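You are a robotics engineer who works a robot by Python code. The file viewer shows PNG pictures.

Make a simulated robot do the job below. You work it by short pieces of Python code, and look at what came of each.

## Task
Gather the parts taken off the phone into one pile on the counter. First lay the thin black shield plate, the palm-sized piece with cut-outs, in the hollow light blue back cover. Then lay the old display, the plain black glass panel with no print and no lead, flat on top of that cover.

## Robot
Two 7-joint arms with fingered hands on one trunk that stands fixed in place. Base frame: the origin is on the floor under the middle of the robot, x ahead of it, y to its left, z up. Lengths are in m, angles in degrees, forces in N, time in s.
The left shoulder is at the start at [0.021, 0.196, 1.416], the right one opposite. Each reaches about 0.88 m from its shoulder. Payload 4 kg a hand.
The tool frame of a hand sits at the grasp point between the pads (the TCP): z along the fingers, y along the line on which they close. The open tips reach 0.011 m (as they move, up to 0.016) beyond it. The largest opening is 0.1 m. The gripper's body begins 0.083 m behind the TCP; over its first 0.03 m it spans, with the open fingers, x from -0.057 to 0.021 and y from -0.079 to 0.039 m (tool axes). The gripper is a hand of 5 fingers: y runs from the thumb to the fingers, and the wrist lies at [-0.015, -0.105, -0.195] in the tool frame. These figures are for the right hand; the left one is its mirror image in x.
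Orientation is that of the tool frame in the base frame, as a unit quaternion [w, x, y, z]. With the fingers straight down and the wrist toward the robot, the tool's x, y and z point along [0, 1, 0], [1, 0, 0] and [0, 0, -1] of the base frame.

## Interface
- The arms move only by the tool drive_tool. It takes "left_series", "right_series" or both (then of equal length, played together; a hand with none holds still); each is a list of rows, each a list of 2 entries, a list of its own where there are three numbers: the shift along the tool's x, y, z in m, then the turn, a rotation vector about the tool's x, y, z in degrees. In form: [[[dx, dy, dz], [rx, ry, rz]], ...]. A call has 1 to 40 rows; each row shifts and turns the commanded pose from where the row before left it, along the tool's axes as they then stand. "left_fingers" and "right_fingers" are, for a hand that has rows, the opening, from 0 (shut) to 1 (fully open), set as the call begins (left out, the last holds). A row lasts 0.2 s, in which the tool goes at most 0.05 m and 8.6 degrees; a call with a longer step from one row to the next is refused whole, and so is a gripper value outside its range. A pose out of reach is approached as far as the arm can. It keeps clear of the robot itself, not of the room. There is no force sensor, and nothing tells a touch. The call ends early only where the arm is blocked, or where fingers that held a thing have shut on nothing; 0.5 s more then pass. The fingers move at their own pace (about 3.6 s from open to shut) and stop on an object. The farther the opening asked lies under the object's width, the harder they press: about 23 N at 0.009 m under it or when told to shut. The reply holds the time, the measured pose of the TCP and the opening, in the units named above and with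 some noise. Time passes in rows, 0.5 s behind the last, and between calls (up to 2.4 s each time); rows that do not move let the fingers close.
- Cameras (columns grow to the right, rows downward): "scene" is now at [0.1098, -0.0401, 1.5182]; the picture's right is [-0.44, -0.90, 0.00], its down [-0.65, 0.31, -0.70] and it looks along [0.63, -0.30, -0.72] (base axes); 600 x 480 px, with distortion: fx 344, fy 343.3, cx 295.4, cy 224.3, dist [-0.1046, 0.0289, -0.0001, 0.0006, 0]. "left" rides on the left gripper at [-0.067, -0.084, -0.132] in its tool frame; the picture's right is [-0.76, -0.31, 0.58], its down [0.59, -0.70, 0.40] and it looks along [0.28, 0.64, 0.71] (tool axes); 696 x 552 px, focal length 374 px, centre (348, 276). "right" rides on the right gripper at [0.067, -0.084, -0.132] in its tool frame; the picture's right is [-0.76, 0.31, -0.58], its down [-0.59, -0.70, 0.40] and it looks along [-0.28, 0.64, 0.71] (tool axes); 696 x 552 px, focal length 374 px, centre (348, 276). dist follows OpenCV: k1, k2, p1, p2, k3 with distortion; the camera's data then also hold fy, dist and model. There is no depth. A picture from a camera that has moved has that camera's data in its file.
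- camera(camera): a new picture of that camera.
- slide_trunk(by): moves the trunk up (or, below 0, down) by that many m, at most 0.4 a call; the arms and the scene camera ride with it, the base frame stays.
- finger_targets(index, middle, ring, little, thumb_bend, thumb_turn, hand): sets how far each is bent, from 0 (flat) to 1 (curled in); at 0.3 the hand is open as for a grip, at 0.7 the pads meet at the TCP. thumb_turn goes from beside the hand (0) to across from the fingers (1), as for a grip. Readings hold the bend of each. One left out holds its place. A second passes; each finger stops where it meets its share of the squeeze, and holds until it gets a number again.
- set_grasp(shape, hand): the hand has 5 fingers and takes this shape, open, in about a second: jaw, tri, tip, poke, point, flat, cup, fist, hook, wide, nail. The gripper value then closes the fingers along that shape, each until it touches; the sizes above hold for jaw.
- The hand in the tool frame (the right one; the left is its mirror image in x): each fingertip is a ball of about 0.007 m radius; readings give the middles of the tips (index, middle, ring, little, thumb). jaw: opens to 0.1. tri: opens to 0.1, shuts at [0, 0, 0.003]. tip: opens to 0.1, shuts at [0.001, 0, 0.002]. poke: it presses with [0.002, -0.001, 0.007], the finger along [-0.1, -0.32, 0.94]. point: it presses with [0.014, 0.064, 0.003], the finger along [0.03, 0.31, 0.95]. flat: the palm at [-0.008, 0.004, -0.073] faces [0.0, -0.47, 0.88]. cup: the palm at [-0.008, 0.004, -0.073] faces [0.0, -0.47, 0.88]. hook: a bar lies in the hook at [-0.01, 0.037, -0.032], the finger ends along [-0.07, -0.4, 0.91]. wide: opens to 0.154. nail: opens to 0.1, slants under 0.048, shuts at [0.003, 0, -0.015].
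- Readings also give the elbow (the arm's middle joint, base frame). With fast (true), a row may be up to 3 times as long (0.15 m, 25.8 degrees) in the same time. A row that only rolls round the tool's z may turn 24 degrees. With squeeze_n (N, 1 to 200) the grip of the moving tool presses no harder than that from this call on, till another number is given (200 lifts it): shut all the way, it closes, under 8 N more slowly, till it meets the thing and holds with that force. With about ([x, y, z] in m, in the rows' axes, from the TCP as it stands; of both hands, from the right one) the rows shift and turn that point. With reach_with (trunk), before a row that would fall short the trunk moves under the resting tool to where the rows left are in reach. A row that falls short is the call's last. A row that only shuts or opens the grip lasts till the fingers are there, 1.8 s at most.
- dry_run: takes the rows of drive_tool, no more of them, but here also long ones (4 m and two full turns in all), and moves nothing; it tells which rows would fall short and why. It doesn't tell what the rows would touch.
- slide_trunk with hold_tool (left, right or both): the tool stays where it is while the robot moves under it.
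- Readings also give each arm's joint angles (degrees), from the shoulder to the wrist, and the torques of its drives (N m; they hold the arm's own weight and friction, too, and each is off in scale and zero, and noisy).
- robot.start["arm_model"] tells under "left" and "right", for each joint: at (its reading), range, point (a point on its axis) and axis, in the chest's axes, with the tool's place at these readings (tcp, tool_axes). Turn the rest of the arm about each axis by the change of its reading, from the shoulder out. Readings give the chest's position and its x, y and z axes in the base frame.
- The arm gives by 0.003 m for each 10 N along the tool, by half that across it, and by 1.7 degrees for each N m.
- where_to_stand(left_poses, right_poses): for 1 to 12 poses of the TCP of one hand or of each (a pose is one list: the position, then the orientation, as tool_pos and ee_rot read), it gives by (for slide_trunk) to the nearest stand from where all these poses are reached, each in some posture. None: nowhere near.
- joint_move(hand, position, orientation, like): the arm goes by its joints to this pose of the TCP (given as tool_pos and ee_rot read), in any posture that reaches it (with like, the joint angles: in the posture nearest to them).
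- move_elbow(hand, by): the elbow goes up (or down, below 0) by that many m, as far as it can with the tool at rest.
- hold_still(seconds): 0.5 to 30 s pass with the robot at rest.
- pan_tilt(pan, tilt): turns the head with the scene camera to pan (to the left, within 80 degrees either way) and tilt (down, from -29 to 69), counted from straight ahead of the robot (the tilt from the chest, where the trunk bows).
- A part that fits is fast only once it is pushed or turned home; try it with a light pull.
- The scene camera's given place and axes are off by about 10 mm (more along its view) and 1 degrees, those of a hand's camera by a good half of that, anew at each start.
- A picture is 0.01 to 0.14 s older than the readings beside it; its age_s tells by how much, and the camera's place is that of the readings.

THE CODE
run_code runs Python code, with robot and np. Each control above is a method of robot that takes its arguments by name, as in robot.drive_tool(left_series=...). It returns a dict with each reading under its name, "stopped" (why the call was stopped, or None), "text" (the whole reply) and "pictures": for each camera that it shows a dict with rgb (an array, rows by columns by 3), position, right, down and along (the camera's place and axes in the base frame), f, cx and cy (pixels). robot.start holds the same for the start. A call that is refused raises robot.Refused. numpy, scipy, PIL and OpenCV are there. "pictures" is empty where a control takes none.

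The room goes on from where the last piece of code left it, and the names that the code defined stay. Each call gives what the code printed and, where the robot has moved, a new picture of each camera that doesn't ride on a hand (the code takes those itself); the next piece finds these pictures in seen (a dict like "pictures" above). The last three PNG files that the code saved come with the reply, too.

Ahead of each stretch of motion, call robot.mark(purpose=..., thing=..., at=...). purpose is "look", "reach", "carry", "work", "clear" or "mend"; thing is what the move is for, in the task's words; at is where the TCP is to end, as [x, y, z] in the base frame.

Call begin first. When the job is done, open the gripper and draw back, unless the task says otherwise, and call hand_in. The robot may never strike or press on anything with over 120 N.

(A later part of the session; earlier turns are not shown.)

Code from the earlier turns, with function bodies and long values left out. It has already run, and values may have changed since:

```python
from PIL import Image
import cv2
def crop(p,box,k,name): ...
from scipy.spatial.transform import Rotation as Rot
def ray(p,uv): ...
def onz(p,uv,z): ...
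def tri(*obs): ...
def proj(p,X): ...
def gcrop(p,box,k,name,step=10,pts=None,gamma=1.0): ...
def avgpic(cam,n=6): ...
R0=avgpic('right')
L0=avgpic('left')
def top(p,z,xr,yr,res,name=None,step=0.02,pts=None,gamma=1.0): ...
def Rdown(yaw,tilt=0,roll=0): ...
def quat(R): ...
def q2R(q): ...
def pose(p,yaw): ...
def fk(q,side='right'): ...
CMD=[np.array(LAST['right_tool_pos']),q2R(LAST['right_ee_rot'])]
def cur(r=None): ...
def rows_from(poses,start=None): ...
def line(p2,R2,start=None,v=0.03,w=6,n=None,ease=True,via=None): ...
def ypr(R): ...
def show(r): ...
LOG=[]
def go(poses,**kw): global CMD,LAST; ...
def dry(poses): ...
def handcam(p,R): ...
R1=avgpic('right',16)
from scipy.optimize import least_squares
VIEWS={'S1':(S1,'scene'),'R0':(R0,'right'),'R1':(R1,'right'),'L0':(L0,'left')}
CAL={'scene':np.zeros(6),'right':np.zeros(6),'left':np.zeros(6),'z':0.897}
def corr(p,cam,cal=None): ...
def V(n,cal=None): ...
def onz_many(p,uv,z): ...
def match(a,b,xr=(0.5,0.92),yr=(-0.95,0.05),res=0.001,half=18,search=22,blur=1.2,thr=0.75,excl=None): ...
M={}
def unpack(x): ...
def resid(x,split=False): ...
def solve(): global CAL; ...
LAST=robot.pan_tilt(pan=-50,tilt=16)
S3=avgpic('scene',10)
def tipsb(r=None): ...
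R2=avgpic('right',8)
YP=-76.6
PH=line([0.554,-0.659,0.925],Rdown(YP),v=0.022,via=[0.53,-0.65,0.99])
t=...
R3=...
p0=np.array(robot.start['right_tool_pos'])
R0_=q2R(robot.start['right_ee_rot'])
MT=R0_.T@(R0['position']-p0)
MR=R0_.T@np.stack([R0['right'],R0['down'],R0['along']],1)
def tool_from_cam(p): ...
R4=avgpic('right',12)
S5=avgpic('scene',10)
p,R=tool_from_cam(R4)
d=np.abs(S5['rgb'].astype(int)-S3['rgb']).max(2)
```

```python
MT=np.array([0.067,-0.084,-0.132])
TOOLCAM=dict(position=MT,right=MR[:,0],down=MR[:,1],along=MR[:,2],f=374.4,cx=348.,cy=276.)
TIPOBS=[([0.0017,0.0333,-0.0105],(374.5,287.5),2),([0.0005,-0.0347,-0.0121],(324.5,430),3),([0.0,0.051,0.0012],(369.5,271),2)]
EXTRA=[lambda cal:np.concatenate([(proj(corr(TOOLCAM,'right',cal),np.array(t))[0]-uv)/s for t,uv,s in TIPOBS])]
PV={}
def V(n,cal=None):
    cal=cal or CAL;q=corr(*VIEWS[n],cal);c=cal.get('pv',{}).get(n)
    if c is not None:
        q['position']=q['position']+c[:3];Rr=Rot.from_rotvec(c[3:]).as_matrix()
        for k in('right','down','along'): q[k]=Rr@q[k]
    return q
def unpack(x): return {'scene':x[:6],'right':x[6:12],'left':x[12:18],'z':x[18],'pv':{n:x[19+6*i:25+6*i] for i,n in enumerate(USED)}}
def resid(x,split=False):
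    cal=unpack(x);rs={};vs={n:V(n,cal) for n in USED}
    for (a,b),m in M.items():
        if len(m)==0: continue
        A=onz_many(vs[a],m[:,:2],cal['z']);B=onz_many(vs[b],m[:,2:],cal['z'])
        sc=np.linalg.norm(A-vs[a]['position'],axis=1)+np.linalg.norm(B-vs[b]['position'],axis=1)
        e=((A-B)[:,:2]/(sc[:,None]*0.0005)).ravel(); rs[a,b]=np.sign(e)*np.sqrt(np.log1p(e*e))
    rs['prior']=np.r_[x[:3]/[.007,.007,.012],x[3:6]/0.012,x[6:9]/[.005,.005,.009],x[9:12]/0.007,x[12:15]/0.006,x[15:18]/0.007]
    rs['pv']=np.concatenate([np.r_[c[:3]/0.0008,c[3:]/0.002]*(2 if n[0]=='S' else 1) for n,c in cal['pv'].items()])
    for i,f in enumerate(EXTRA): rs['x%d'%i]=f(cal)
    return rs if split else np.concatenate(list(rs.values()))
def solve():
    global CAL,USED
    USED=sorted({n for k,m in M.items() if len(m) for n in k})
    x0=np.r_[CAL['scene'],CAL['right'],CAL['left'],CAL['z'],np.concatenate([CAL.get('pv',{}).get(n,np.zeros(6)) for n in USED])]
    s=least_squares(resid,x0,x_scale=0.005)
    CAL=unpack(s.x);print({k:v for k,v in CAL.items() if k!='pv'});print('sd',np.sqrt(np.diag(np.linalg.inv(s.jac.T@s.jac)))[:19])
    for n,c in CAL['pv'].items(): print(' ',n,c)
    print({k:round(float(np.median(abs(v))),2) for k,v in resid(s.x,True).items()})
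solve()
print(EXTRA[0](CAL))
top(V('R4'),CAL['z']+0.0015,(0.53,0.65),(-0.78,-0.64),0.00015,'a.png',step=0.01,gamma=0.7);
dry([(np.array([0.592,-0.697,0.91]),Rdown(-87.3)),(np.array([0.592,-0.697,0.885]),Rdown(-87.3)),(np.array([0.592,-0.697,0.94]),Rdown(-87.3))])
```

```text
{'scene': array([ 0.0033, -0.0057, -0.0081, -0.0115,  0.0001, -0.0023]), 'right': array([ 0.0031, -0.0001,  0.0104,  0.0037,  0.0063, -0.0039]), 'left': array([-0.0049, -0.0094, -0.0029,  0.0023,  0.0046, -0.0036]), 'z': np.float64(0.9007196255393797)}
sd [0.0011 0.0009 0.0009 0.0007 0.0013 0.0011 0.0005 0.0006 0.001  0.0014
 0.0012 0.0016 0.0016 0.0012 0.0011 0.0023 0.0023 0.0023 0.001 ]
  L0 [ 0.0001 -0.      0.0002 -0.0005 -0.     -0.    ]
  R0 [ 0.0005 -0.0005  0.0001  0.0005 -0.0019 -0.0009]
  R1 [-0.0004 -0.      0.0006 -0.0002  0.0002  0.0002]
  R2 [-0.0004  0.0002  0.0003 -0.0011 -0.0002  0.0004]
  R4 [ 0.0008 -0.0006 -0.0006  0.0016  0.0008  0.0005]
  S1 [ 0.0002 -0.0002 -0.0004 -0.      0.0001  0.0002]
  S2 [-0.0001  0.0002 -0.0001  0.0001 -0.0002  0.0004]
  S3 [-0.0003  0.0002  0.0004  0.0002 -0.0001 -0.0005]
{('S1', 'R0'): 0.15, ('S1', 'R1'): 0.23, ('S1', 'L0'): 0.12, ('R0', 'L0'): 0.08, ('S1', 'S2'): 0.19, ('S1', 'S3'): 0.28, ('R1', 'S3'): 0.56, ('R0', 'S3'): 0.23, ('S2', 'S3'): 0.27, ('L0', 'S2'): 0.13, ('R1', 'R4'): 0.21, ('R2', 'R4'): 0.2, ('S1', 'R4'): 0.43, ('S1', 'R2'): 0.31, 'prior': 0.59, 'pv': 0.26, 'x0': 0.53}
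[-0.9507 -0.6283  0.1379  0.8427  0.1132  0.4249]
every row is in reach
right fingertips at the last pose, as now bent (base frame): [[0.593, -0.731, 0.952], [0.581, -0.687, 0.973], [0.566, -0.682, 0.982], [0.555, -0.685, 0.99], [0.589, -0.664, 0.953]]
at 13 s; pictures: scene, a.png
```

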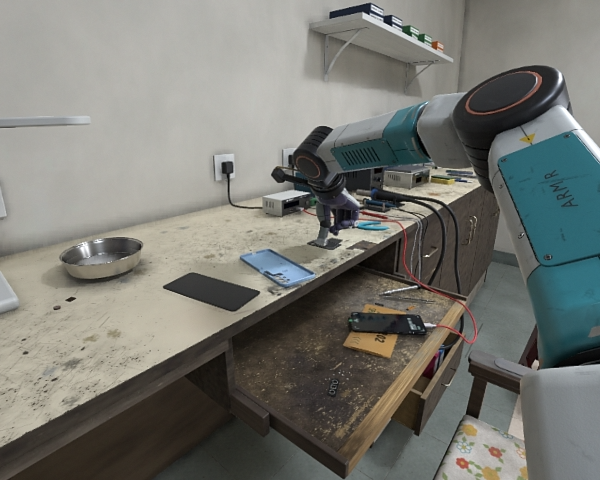

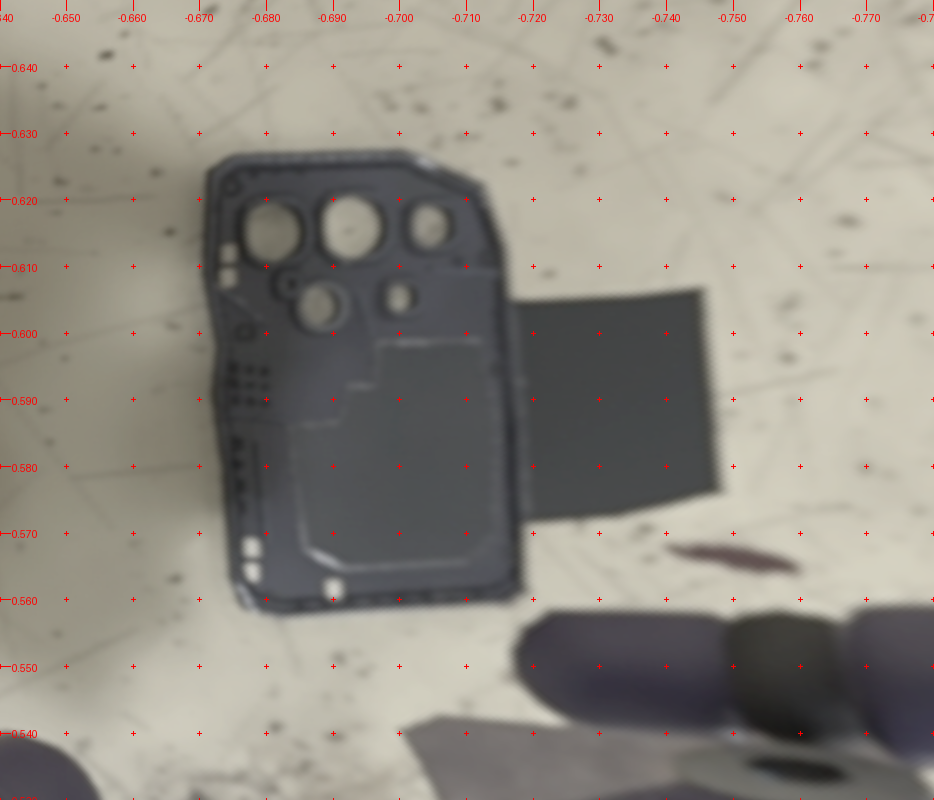

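```python
YP=-87.3;RP=Rdown(YP)
G=np.array([0.5915,-0.6947,0.0])-RP@np.array([0.0011,-0.0007,0]);G[2]=0.903
robot.mark(purpose='reach',thing='thin black shield plate',at=[float(G[0]),float(G[1]),0.896])
go(line(G,RP,n=6,via=[G[0]-0.003,G[1]+0.003,0.922]))
def snap(tag,n=10):
    a=avgpic('right',n);b=avgpic('scene',n);VIEWS['R'+tag]=(a,'right');VIEWS['S'+tag]=(b,'scene')
    a['tips']=np.array(LAST['right_fingertips']);p,R=tool_from_cam(a);print('cam-derived',p,ypr(R));a['tb']=p+a['tips']@R.T
    return a,b
R6,S6=snap('6')
tb=R6['tb'][[0,4]];tf=tb.copy();tf[:,2]=CAL['z'];print(tb)
gcrop(R6,(230,230,440,520),4,'b.png',gamma=0.6,pts=proj(V('R6'),np.r_[tb,tf]))
top(V('R6'),CAL['z']+0.0015,(0.53,0.65),(-0.78,-0.64),0.00015,'a.png',step=0.01,gamma=0.7,pts=tb);
gcrop(S6,(280,195,370,265),10,'c.png',pts=proj(V('S6'),tb))
```

```text
t 15.1 stopped None pos [ 0.5888 -0.6966  0.9044] yaw/z (np.float64(-87.36497314998299), array([ 0.002, -0.002, -1.   ])) gap 0.0518
 tips tool [ 0.0017  0.0333 -0.0105] [ 0.0005 -0.0347 -0.0121]  base [ 0.592  -0.7298  0.915 ] [ 0.5877 -0.6619  0.9164]
 q [-42.2, 131.6, 17.8, 44.2, 101.5, -66.9, 74.3] tq [15.19, 9.78, 2.37, -4.87, -0.83, 0.33, 0.28] elbow [0.2898, -0.4454, 1.1269] bend [0.56, 0.91, 0.94, 0.96, 0.38, 1.0]
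 chest [0.0596, 0.0001, 1.0156] [0.9795, 0.0, -0.2015]  cmd [ 0.5904 -0.6955  0.903 ]
cam-derived [ 0.5888 -0.6954  0.9038] (np.float64(-87.22916744759402), array([ 0.0039, -0.0054, -1.    ]))
[[ 0.592  -0.7285  0.9145]
 [ 0.5875 -0.6606  0.9157]]
at 15 s; pictures: scene, b.png, a.png, c.png
```

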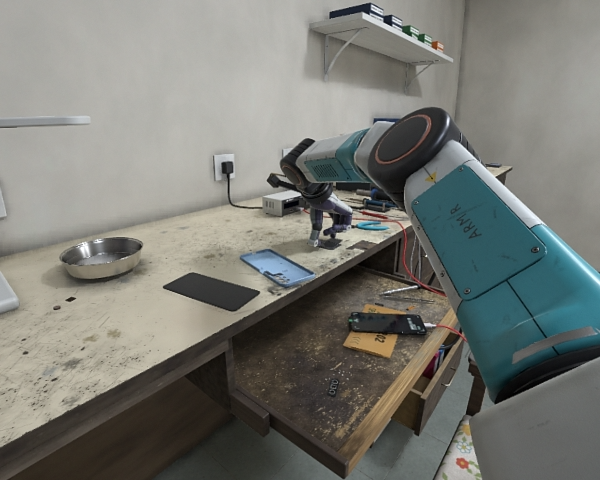

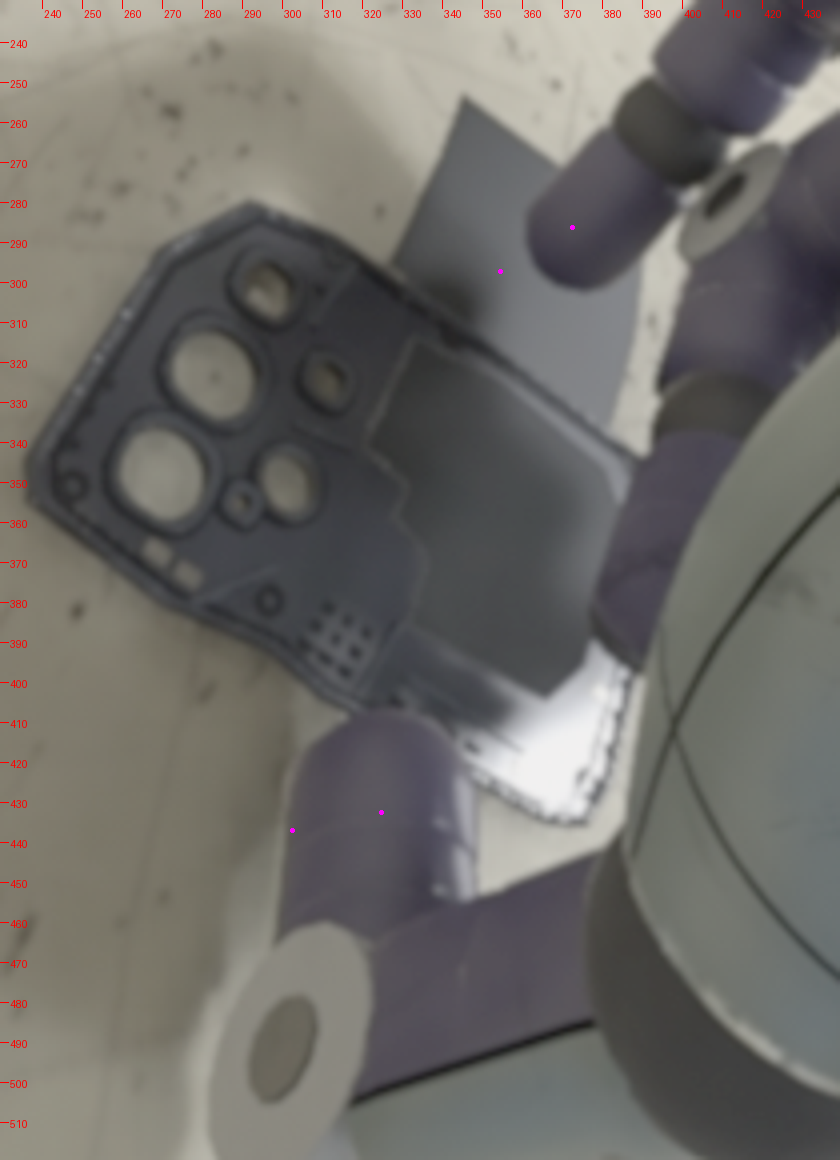

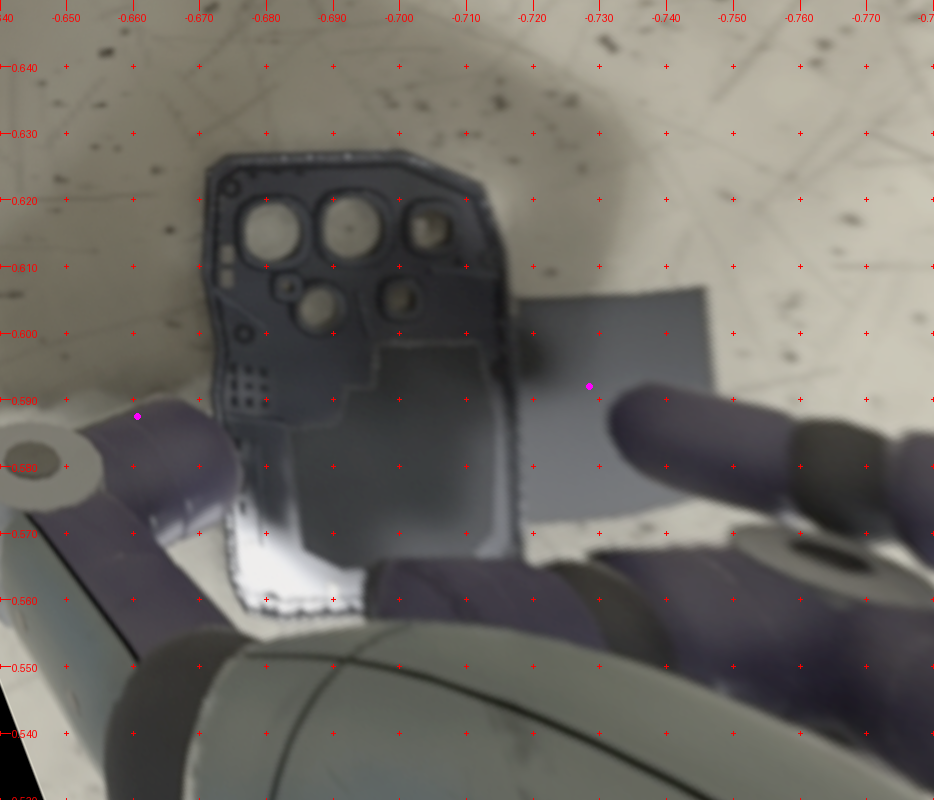

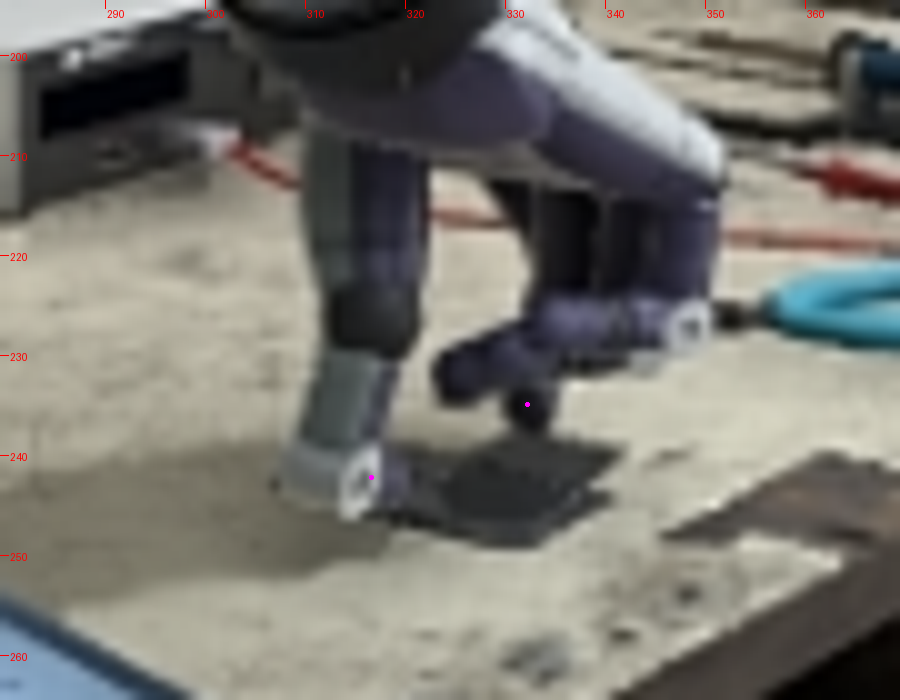

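```python
G2=G+np.array([0.001,0,-0.0075])
go(line(G2,RP,n=3))
R7,S7=snap('7',6)
tb=R7['tb'][[0,4]];print(tb)
gcrop(R7,(230,230,440,520),4,'b.png',gamma=0.6,pts=proj(V('R7'),tb))
top(V('R7'),CAL['z']+0.0015,(0.53,0.65),(-0.78,-0.64),0.00015,'a.png',step=0.01,gamma=0.7,pts=tb);
```

```text
t 16.0 stopped None pos [ 0.5897 -0.6972  0.8973] yaw/z (np.float64(-87.36531637972803), array([ 0.0041, -0.0039, -1.    ])) gap 0.0519
 tips tool [ 0.0007  0.0328 -0.012 ] [ 0.0005 -0.0347 -0.0121]  base [ 0.5919 -0.7299  0.9094] [ 0.5886 -0.6625  0.9093]
 q [-43.2, 131.6, 18.0, 43.9, 101.6, -66.2, 74.6] tq [14.15, 9.82, 2.49, -4.71, -0.64, 0.24, 0.21] elbow [0.2873, -0.445, 1.1241] bend [0.56, 0.91, 0.94, 0.96, 0.38, 1.0]
 chest [0.0597, 0.0003, 1.0156] [0.9795, 0.0, -0.2015]  cmd [ 0.5914 -0.6955  0.8955]
cam-derived [ 0.5903 -0.695   0.897 ] (np.float64(-87.25217854608213), array([ 0.0023, -0.0044, -1.    ]))
[[ 0.5926 -0.7277  0.9092]
 [ 0.5891 -0.6603  0.909 ]]
at 16 s; pictures: scene, b.png, a.png
```

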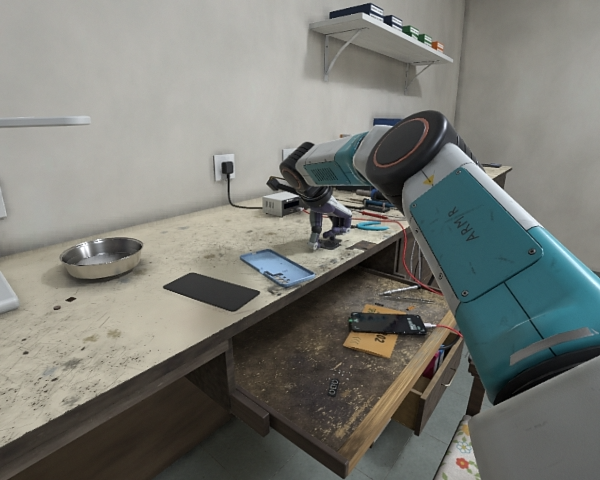

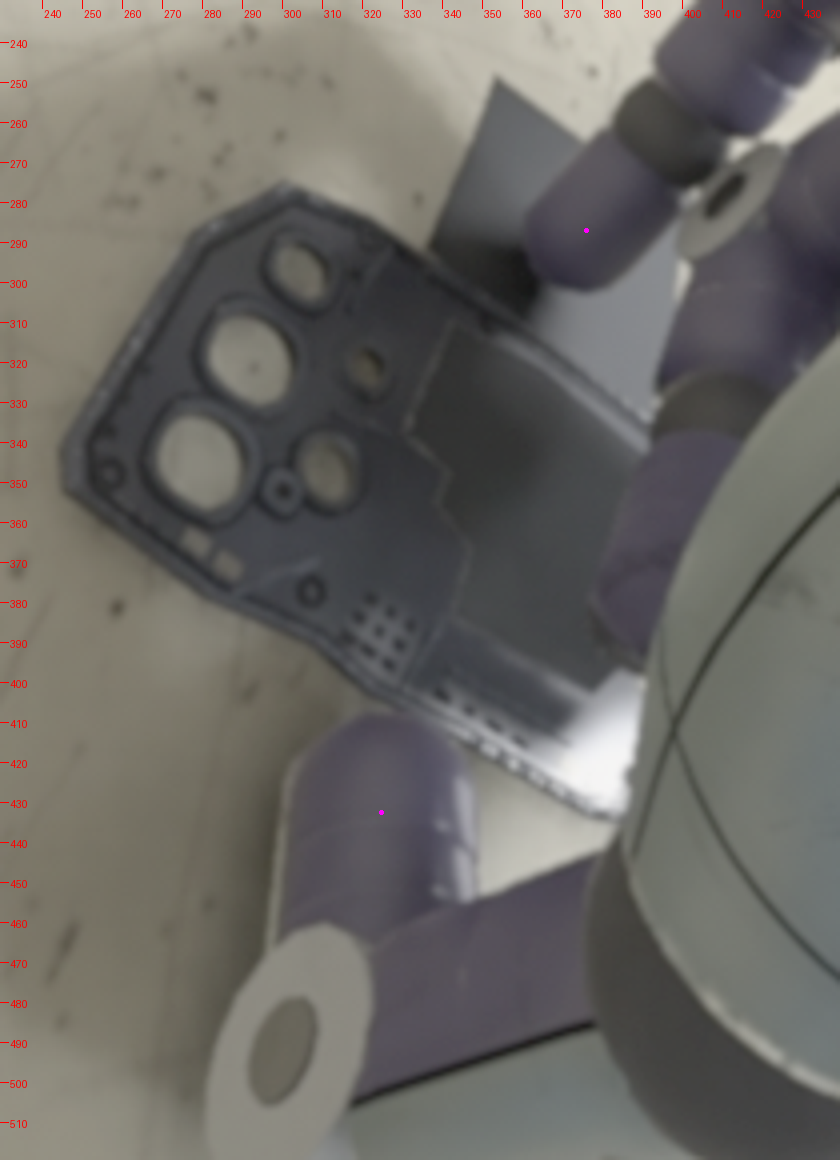

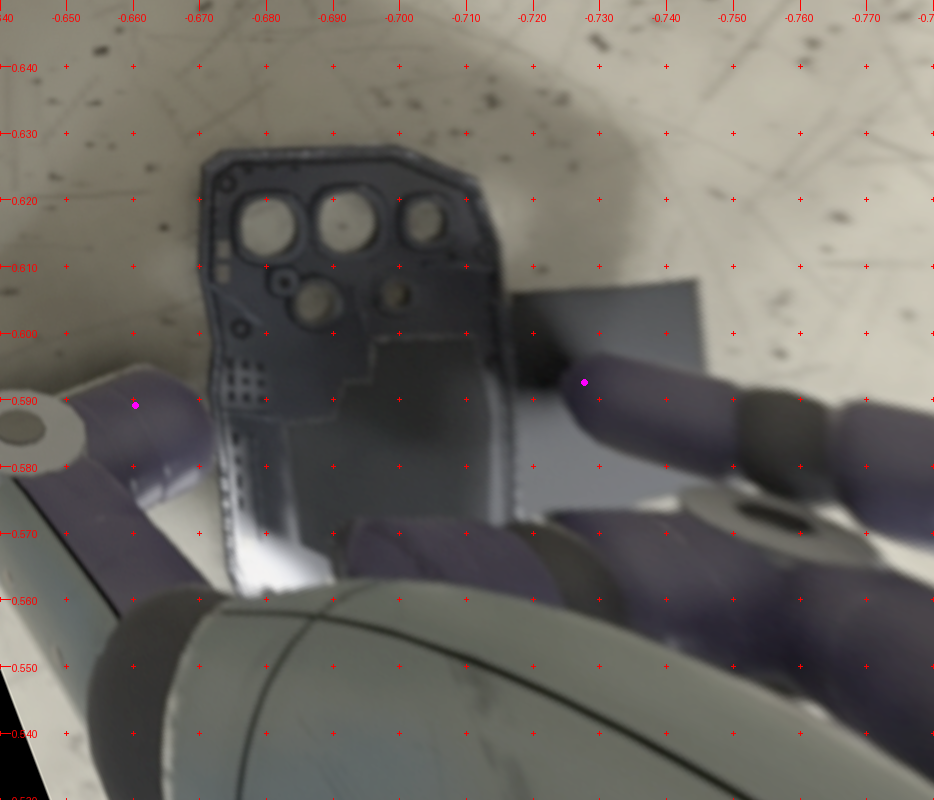

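```python
def jac_force(r1,r0):
    q=r1['right_joint angles'];C=np.array(r1['chest axes']).T;J=np.zeros((3,7));p=fk(q)[0]
    for i in range(7):
        q2=list(q);q2[i]+=0.01;J[:,i]=C@(fk(q2)[0]-p)/np.radians(0.01)
    dt=np.array(r1['right_joint torques'])-r0['right_joint torques']
    w=np.array([1,1,1.5,1.5,5,5,5])
    print('Jz',J[2],'dtau',dt,'F ext',-np.linalg.lstsq(J.T*w[:,None],dt*w,rcond=None)[0])
FREE=LOG[-2]
jac_force(LOG[-1],FREE)
go(line(G2+[0,0,-0.002],RP,n=1))
jac_force(LAST,FREE)
R8,S8=snap('8',6)
tb=R8['tb'][[0,4]];print(tb)
gcrop(R8,(230,230,440,520),4,'b.png',gamma=0.6,pts=proj(V('R8'),tb))
```

```text
Jz [ 0.5102  0.2888  0.1095 -0.2917 -0.0865  0.0405  0.0092] dtau [-1.04  0.04  0.12  0.16  0.19 -0.09 -0.07] F ext [ 0.0852 -0.5396  1.0737]
t 16.4 stopped None pos [ 0.5906 -0.6972  0.8964] yaw/z (np.float64(-87.36518090980267), array([ 0.0021, -0.006 , -1.    ])) gap 0.0521
 tips tool [-0.0002  0.0331 -0.0111] [ 0.0005 -0.0347 -0.0121]  base [ 0.5919 -0.7302  0.9077] [ 0.5895 -0.6624  0.9083]
 q [-42.9, 131.6, 17.8, 44.5, 101.3, -66.1, 75.0] tq [12.98, 8.27, 2.15, -3.45, -0.25, 0.01, 0.2] elbow [0.2889, -0.4502, 1.1252] bend [0.55, 0.91, 0.94, 0.96, 0.38, 1.0]
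 chest [0.0594, 0.0003, 1.0156] [0.9795, -0.0001, -0.2012]  cmd [ 0.5914 -0.6955  0.8935]
Jz [ 0.5104  0.2904  0.1113 -0.2917 -0.0872  0.0399  0.0093] dtau [-2.21 -1.51 -0.22  1.42  0.58 -0.32 -0.08] F ext [ 0.5351 -1.0886  4.407 ]
cam-derived [ 0.5901 -0.6955  0.8978] (np.float64(-87.14986995899005), array([ 0.0032, -0.0078, -1.    ]))
[[ 0.5915 -0.7284  0.9091]
 [ 0.5888 -0.6607  0.9096]]
at 16 s; pictures: scene, b.png
```

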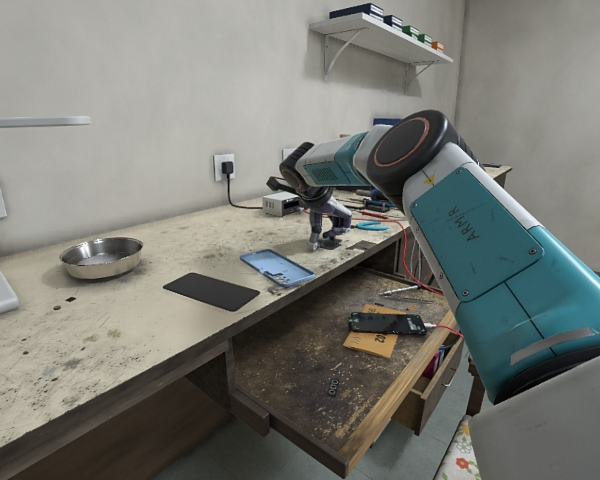

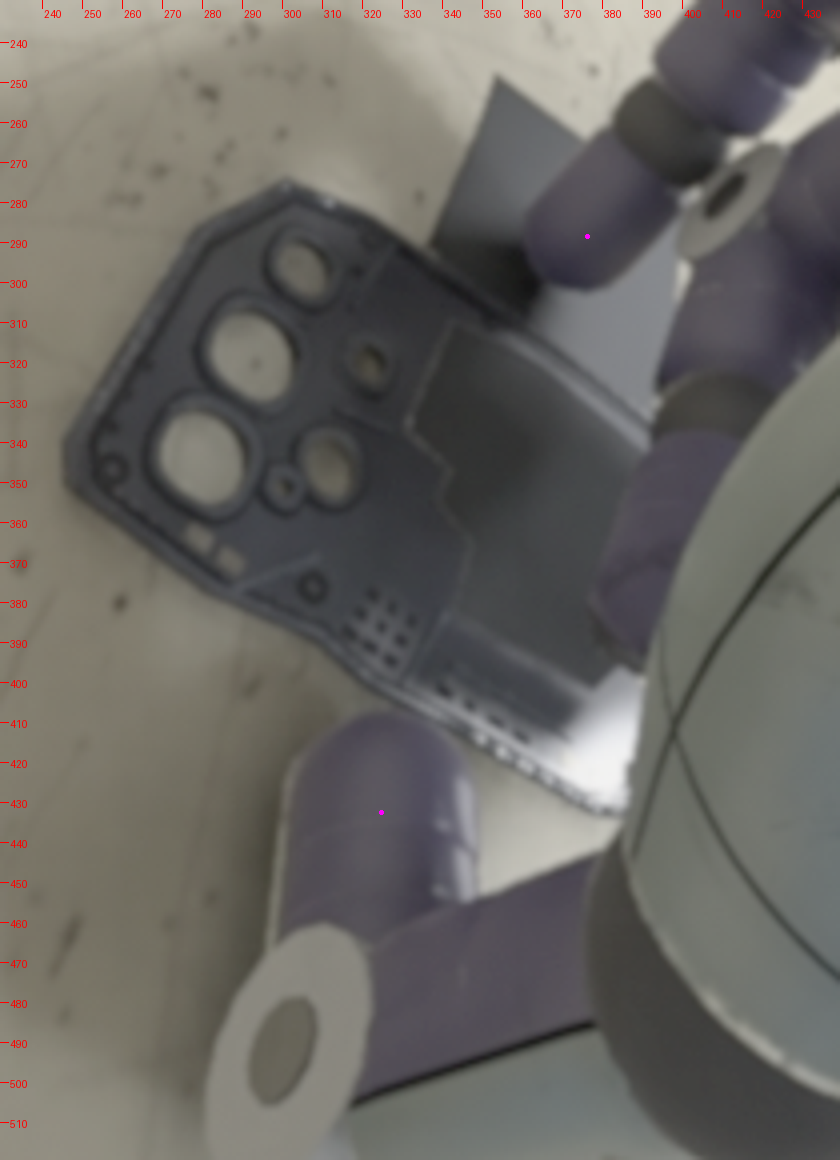

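```python
RPg=Rdown(YP,tilt=-0.5)
go(line(CMD[0]+[0,0,-0.0007],RPg,n=2)+[(CMD[0]+[0,0,-0.0007],RPg)]*4,right_fingers=0,squeeze_n=5)
jac_force(LAST,FREE)
R9,S9=snap('9',6)
tb=R9['tb'][[0,4]];print(tb)
gcrop(R9,(230,230,440,520),4,'b.png',gamma=0.6,pts=proj(V('R9'),tb))
top(V('R9'),CAL['z']+0.0015,(0.53,0.65),(-0.78,-0.64),0.00015,'a.png',step=0.01,gamma=0.7,pts=tb);
gcrop(S9,(280,195,370,265),10,'c.png')
```

```text
t 18.1 stopped None pos [ 0.5893 -0.696   0.895 ] yaw/z (np.float64(-87.24912878980462), array([-0.0038, -0.0101, -0.9999])) gap 0.0364
 tips tool [ 0.0015  0.0233 -0.0137] [ 0.0018 -0.0284 -0.013 ]  base [ 0.592  -0.7191  0.9089] [ 0.5898 -0.6674  0.9077]
 q [-43.0, 131.7, 17.6, 44.7, 101.0, -66.2, 75.2] tq [13.7, 9.18, 2.15, -4.7, -0.61, 0.09, 0.22] elbow [0.2881, -0.4464, 1.1268] bend [0.69, 0.94, 0.96, 0.99, 0.44, 1.0]
 chest [0.0596, 0.0003, 1.0156] [0.9795, 0.0, -0.2015]  cmd [ 0.5914 -0.6955  0.8928]
Jz [ 0.5094  0.2897  0.109  -0.2923 -0.0888  0.038   0.009 ] dtau [-1.49 -0.6  -0.22  0.17  0.22 -0.24 -0.06] F ext [ 0.6834 -0.2993  1.8544]
cam-derived [ 0.5898 -0.6955  0.8955] (np.float64(-87.15047231876947), array([-0.0041, -0.013 , -0.9999]))
[[ 0.5925 -0.7185  0.9095]
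 [ 0.5903 -0.6669  0.9081]]
at 18 s; pictures: scene, b.png, a.png, c.png
```

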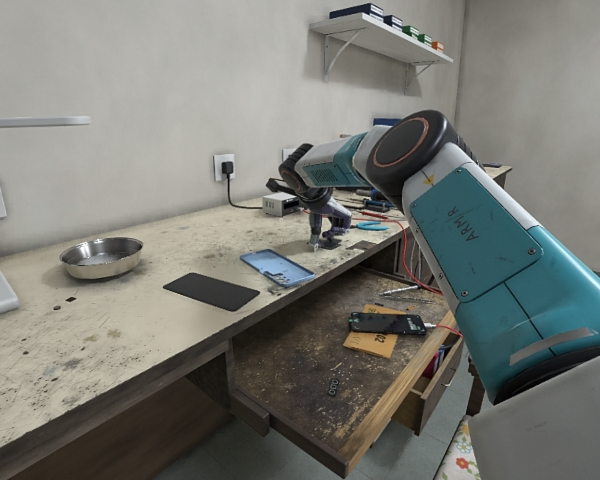

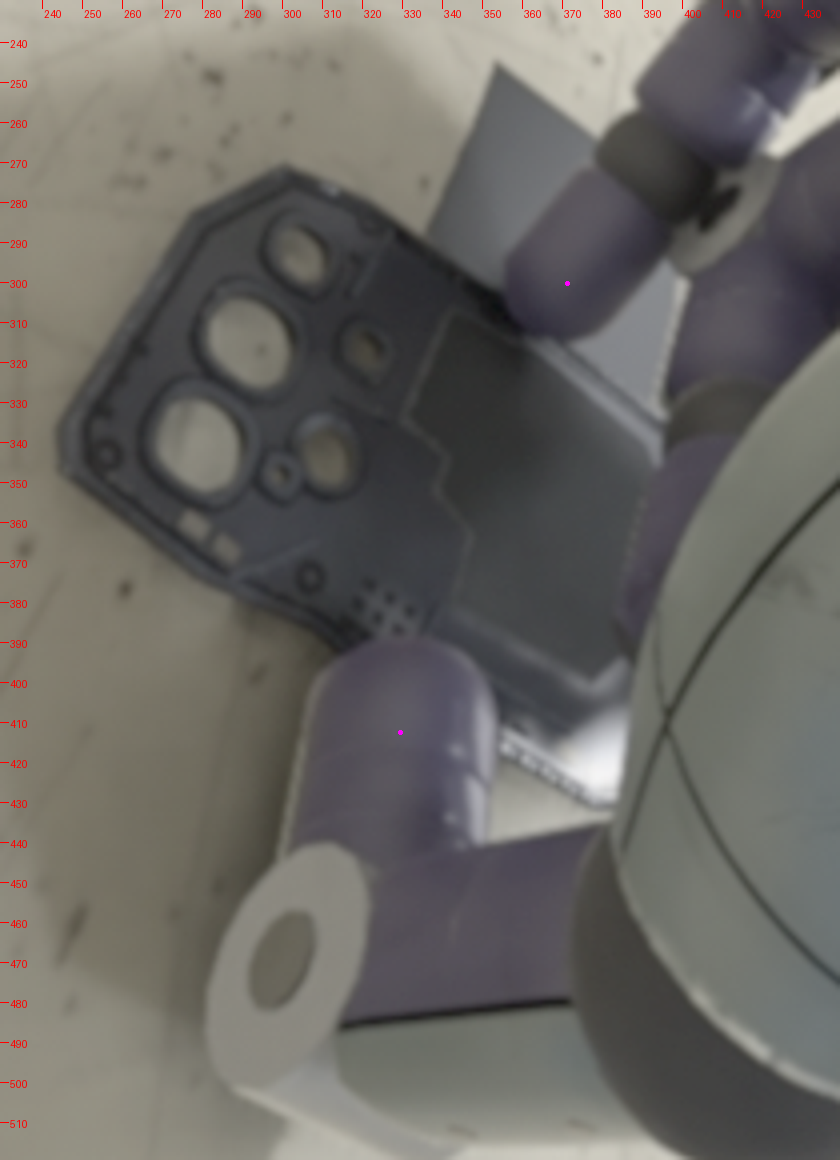

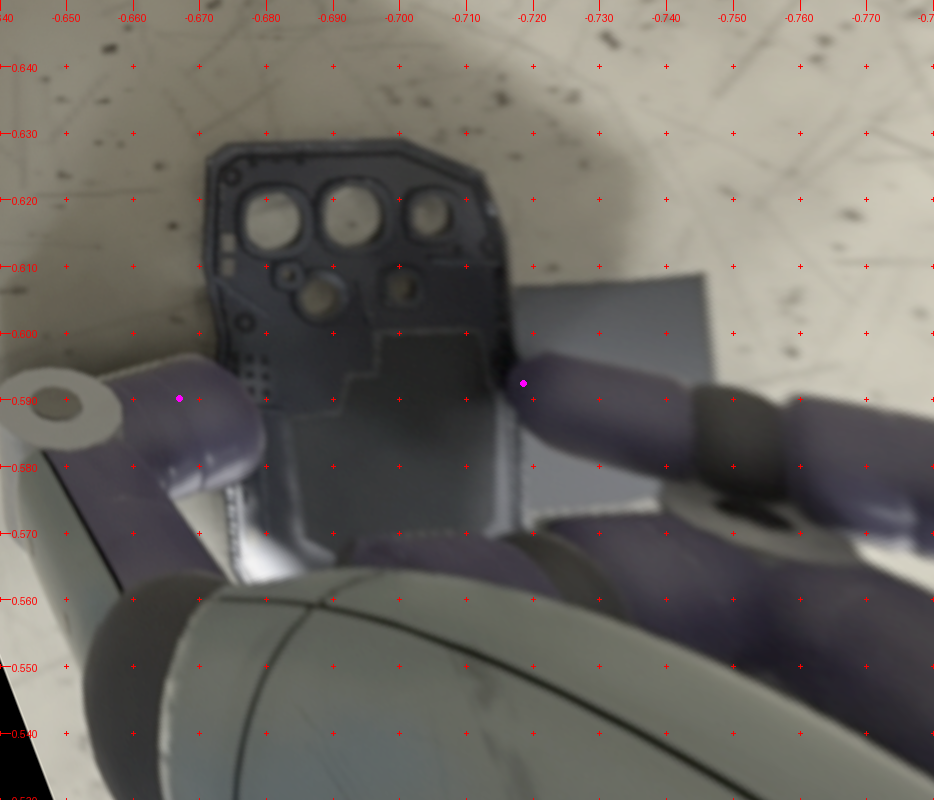

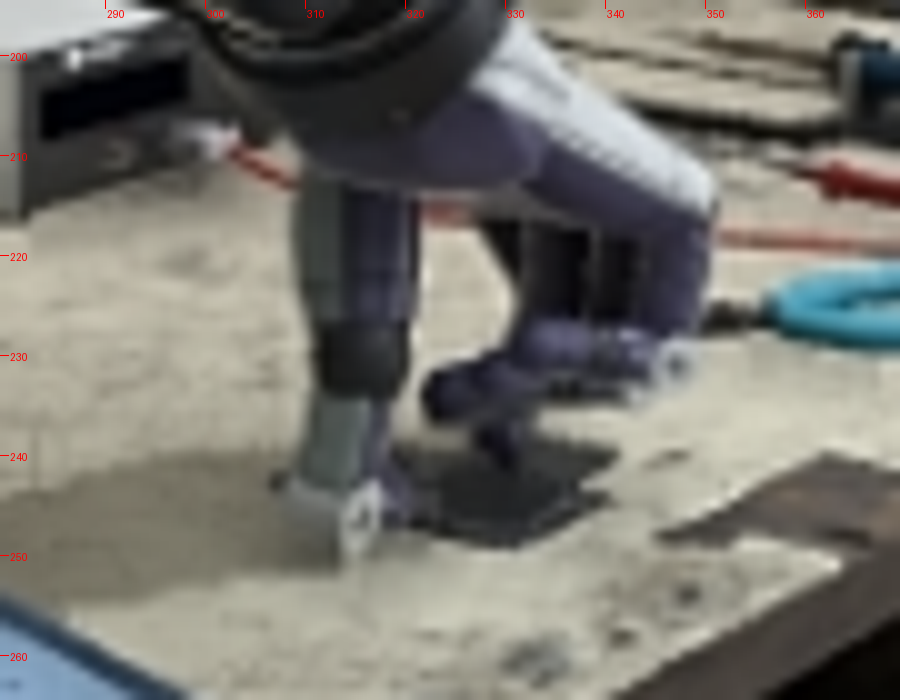

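```python
a=avgpic('right',4);print('change since',np.abs(a['rgb'].astype(int)-R9['rgb'])[230:520,230:440].mean())
if np.abs(a['rgb'].astype(int)-R9['rgb'])[230:520,230:440].mean()<2.0:
    robot.mark(purpose='carry',thing='thin black shield plate',at=[0.60,-0.528,0.90])
    go(line(CMD[0]+[0,0,0.018],RPg,n=3))
    R10,S10=snap('10',8);a=R10
    gcrop(S10,(280,195,370,265),10,'c.png')
gcrop(a,(230,230,440,520),4,'b.png',gamma=0.6)
```

```text
change since 2.5690476190476192
at 18 s; pictures: b.png
```

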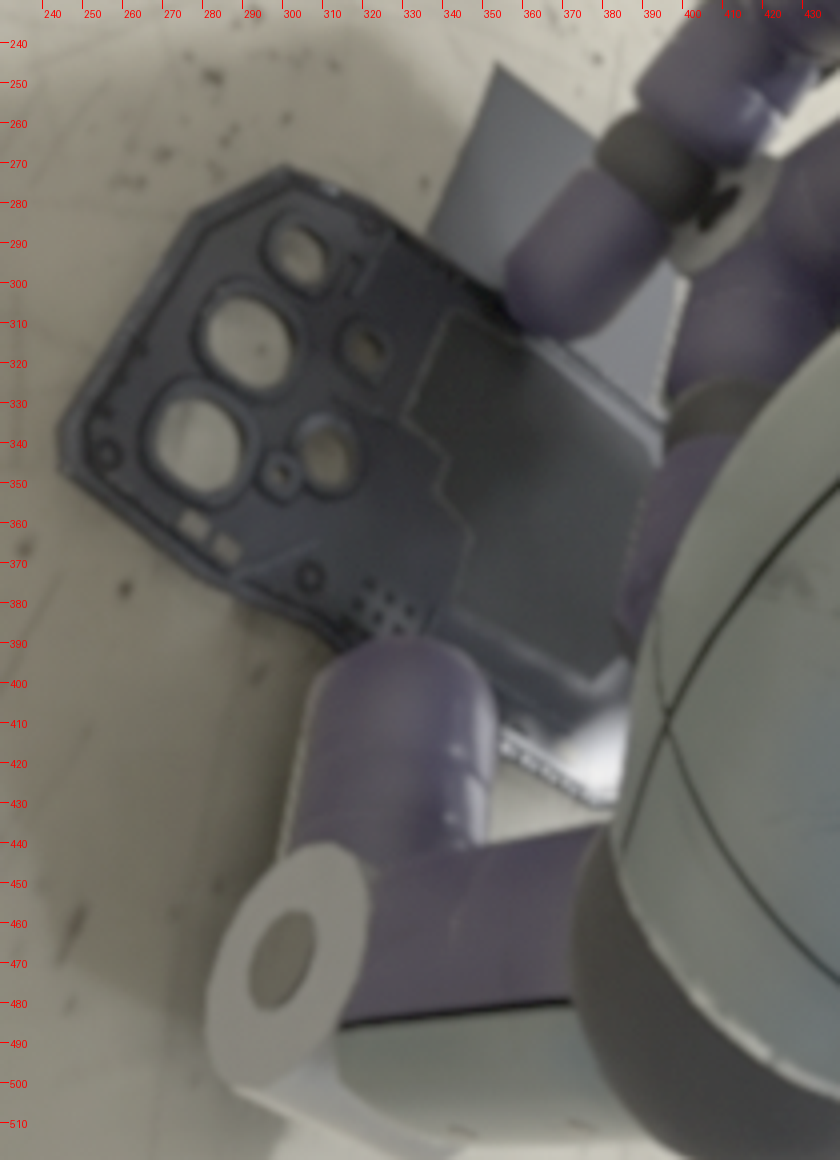

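```python
robot.mark(purpose='carry',thing='thin black shield plate',at=[0.60,-0.528,0.90])
go(line(CMD[0]+[0,0,0.021],RPg,n=3,ease=False))
R10,S10=snap('10',8)
gcrop(S10,(280,195,370,265),10,'c.png')
gcrop(R10,(200,230,440,520),4,'b.png',gamma=0.6)
```

```text
time_s: 18.9
left_tool_pos: [0.3126, -0.0161, 0.7035]
left_ee_rot: [-0.02, 0.707, 0.707, -0.021]
left_finger_gap: 0.0999
left_shape: jaw
left_bend: [0.3, 0.3, 0.3, 0.3, 0.3, 0.98]
left_fingertips: [[-0.0062, 0.0552, -0.0001], [0.0116, 0.057, 0.0033], [0.028, 0.0579, -0.0001], [0.0432, 0.0533, -0.0211], [-0.0001, -0.0585, 0.003]]
left_joint angles: [6.9, -2.4, -52.8, 143.8, -34.6, -115.1, 29.0]
left_joint torques: [3.82, -4.64, -0.74, 6.45, -0.18, 0.73, 0.05]
left_elbow: [0.0687, 0.1593, 0.6676]
right_tool_pos: [0.5895, -0.6968, 0.9106]
right_ee_rot: [0.004, 1.0, 0.024, -0.001]
right_finger_gap: 0.0246
right_shape: nail
right_bend: [0.72, 0.92, 0.94, 0.97, 0.48, 1.0]
right_fingertips: [[0.0032, 0.0187, -0.0143], [-0.0085, -0.0122, -0.0337], [-0.0238, -0.0171, -0.042], [-0.0328, -0.0159, -0.0495], [0.0017, -0.0222, -0.0151]]
right_joint angles: [-42.3, 132.1, 18.1, 43.2, 101.4, -67.6, 73.4]
right_joint torques: [14.44, 10.45, 2.77, -5.3, -0.68, 0.16, 0.19]
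right_elbow: [0.2861, -0.4439, 1.1316]
right joints allow a turn about the tool's z of: [10.0, -80.0]
trunk travel left (down, up): [-0.213, 0.534]
chest position: [0.0597, -0.0, 1.0156]
chest axes: [[0.9795, 0.0, -0.2016], [0.0, 1.0, 0.0002], [0.2016, -0.0002, 0.9795]]
head pan, tilt: [-49.9, 16.0]
stopped in row 3 (right hand): the held thing left the tool; the commanded pose is now the measured one
t 18.9 stopped stopped in row 3 (right hand): the held thing left the tool; the commanded pose is now the measured one pos [ 0.5895 -0.6968  0.9106] yaw/z (np.float64(-87.24983165116575), array([-0.0018, -0.008 , -1.    ])) gap 0.0246
 tips tool [ 0.0032  0.0187 -0.0143] [ 0.0017 -0.0222 -0.0151]  base [ 0.5936 -0.7152  0.925 ] [ 0.5902 -0.6744  0.9255]
 q [-42.3, 132.1, 18.1, 43.2, 101.4, -67.6, 73.4] tq [14.44, 10.45, 2.77, -5.3, -0.68, 0.16, 0.19] elbow [0.2861, -0.4439, 1.1316] bend [0.72, 0.92, 0.94, 0.97, 0.48, 1.0]
 chest [0.0597, -0.0, 1.0156] [0.9795, 0.0, -0.2016]  cmd [ 0.5895 -0.6968  0.9106]
cam-derived [ 0.5905 -0.6968  0.9109] (np.float64(-87.11662731204132), array([-0.0042, -0.0092, -0.9999]))
at 20 s; pictures: scene, c.png, b.png
```

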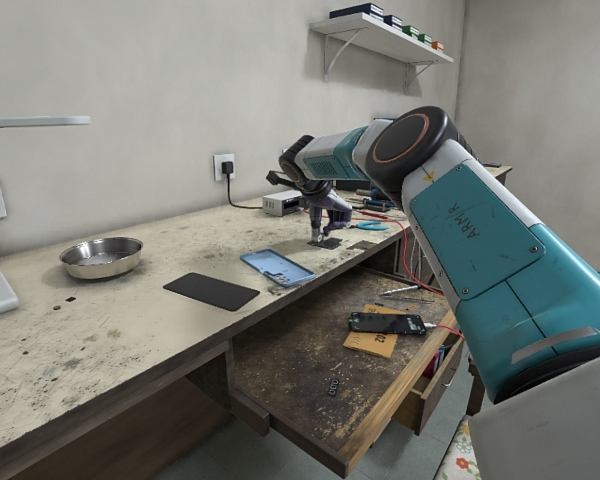

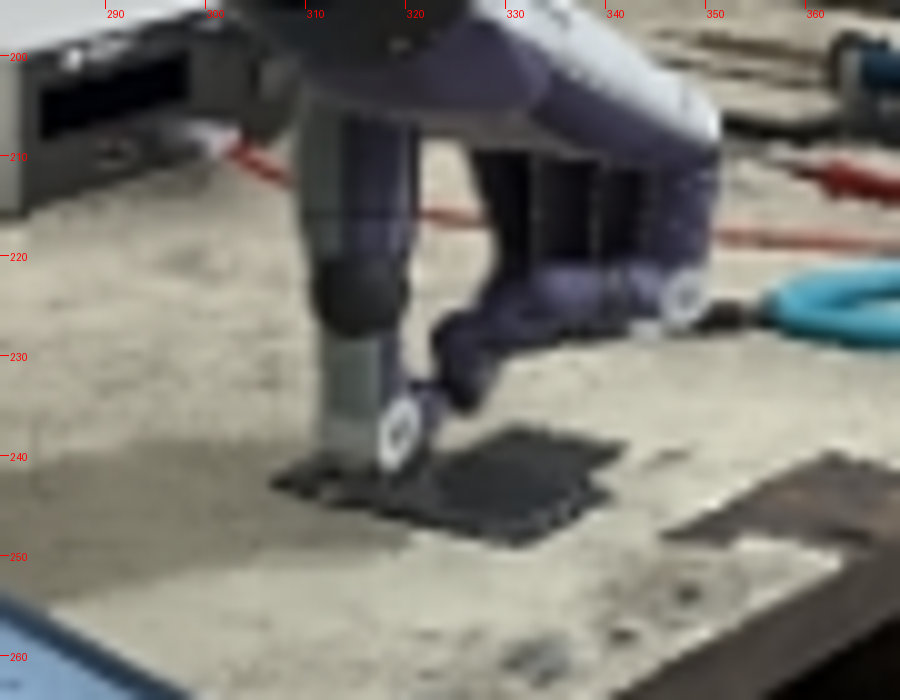

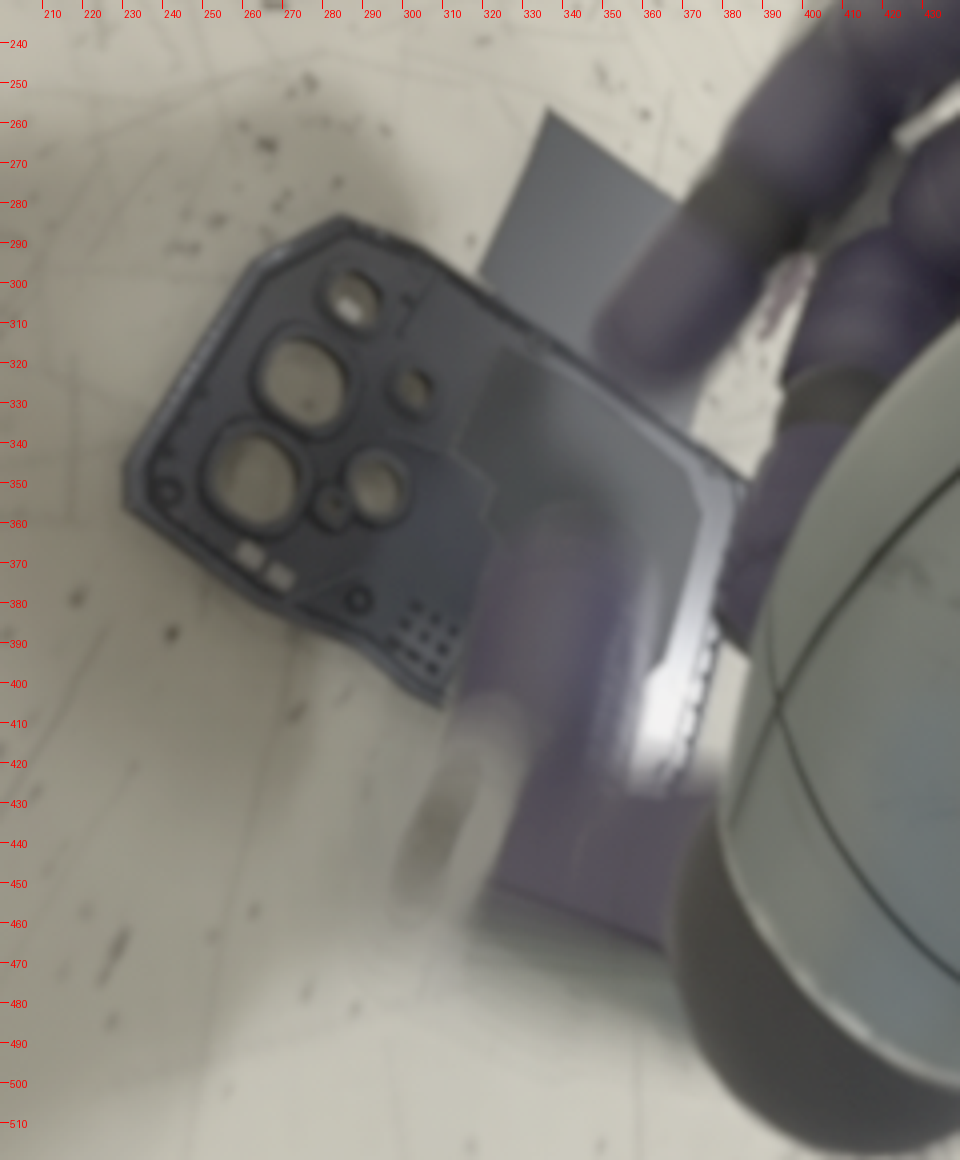

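```python
for a,b in [('R4','R6'),('R4','R8'),('R6','R8'),('R2','R6')]:
    M[a,b]=match(a,b,xr=(0.52,0.80),yr=(-0.90,-0.58),res=0.0004,search=10,blur=1.5);print(a,b,len(M[a,b]))
solve()
def height_at(a,b,xy,half=0.004,zs=np.arange(-0.002,0.008,0.0001),z0=0.0015):
    # patch fixed in view a, swept in height
    g=np.arange(-half,half,0.0002);XX,YY=np.meshgrid(xy[0]+g,xy[1]+g)
    A,B=V(a),V(b);uv=proj(A,np.stack([XX.ravel(),YY.ravel(),XX.ravel()*0+CAL['z']+z0],-1))
    def samp(p,uv):
        uv=uv.reshape(XX.shape+(2,)).astype(np.float32)
        s=cv2.remap(p['rgb'].mean(2).astype(np.float32),uv[...,0],uv[...,1],cv2.INTER_CUBIC).ravel();return (s-s.mean())/s.std()
    sa=samp(A,uv);c=[(sa*samp(B,proj(B,onz_many(A,uv,CAL['z']+z)))).mean() for z in zs]
    i=int(np.argmax(c));return round(float(zs[i]*1000),1),round(float(c[i]),3)
for nm,xy in dict(tabfar=(0.6065,-0.7457),tabedge=(0.605,-0.726),tabedge2=(0.605,-0.735),tabend=(0.598,-0.746),junction=(0.605,-0.717),corner=(0.625,-0.673),farend=(0.627,-0.688),chamf=(0.622,-0.712),leftedge=(0.603,-0.671),hole1=(0.6155,-0.681),hole2=(0.616,-0.693),spot=(0.6435,-0.731),spot2=(0.609,-0.663)).items():
    print(nm,height_at('R6','R4',xy),height_at('R8','R4',xy))
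im=Image.new('RGB',(1500,1000))
for i,(p,box) in enumerate([(R0,(240,475,302,537)),(R1,(245,465,307,527)),(R6,(290,398,352,460)),(R4,(345,255,407,317)),(R1,(345,240,407,302)),(R4,(360,350,422,412))]):
    gcrop(p,box,8,'t.png',gamma=0.55);im.paste(Image.open('t.png'),(500*(i%3),500*(i//3)))
im.save('t.png')
gcrop(L0,(280,240,360,320),10,'a.png',gamma=0.6);gcrop(L0,(375,470,455,550),10,'b.png',gamma=0.6)
```

```text
R4 R6 213
R4 R8 207
R6 R8 224
R2 R6 245
{'scene': array([ 0.0034, -0.0059, -0.0081, -0.0116, -0.    , -0.0024]), 'right': array([ 0.0031, -0.0001,  0.0104,  0.0037,  0.006 , -0.0042]), 'left': array([-0.005 , -0.0096, -0.0029,  0.0022,  0.0045, -0.0037]), 'z': np.float64(0.900948667806168)}
sd [0.0011 0.0009 0.0009 0.0007 0.0012 0.0011 0.0005 0.0006 0.0009 0.0012
 0.001  0.0014 0.0015 0.0011 0.0011 0.0023 0.0022 0.0022 0.0009]
  L0 [ 0.0001 -0.      0.0002 -0.0005 -0.     -0.    ]
  R0 [ 0.0005 -0.0005  0.0002  0.0006 -0.0021 -0.001 ]
  R1 [-0.0004  0.0001  0.0007 -0.0003  0.0002  0.0001]
  R2 [-0.0005  0.0003  0.0005 -0.0012 -0.0001  0.0003]
  R4 [ 0.0008 -0.0004 -0.0005  0.0014  0.0009  0.0003]
  R6 [ 0.0001 -0.0004 -0.0003  0.0008  0.0009  0.0003]
  R8 [-0.0001  0.     -0.0004 -0.0001 -0.0012  0.0004]
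  S1 [ 0.0003 -0.0002 -0.0004  0.      0.0002  0.0002]
  S2 [-0.0001  0.0002 -0.0001  0.     -0.0002  0.0004]
  S3 [-0.0003  0.0002  0.0004  0.0002 -0.0001 -0.0005]
{('S1', 'R0'): 0.15, ('S1', 'R1'): 0.23, ('S1', 'L0'): 0.12, ('R0', 'L0'): 0.08, ('S1', 'S2'): 0.2, ('S1', 'S3'): 0.28, ('R1', 'S3'): 0.56, ('R0', 'S3'): 0.23, ('S2', 'S3'): 0.27, ('L0', 'S2'): 0.13, ('R1', 'R4'): 0.2, ('R2', 'R4'): 0.2, ('S1', 'R4'): 0.43, ('S1', 'R2'): 0.31, ('R4', 'R6'): 0.11, ('R4', 'R8'): 0.1, ('R6', 'R8'): 0.1, ('R2', 'R6'): 0.25, 'prior': 0.61, 'pv': 0.36, 'x0': 0.52}
tabfar (-0.3, 0.996) (-2.0, 0.994)
tabedge (-0.5, 0.96) (-2.0, 0.949)
tabedge2 (-0.4, 0.992) (-2.0, 0.934)
tabend (-1.3, 0.995) (-2.0, 0.986)
junction (0.0, 0.953) (-1.3, 0.988)
corner (0.0, 0.973) (-0.9, 0.982)
farend (0.8, 0.988) (-0.3, 0.991)
chamf (1.4, 0.986) (-0.1, 0.956)
leftedge (1.6, 0.972) (-1.3, 0.928)
hole1 (0.4, 0.954) (-0.8, 0.953)
hole2 (0.8, 0.962) (-0.5, 0.965)
spot (0.0, 0.98) (0.0, 0.986)
spot2 (7.9, -0.435) (-2.0, -0.446)
at 20 s; pictures: t.png, a.png, b.png
```

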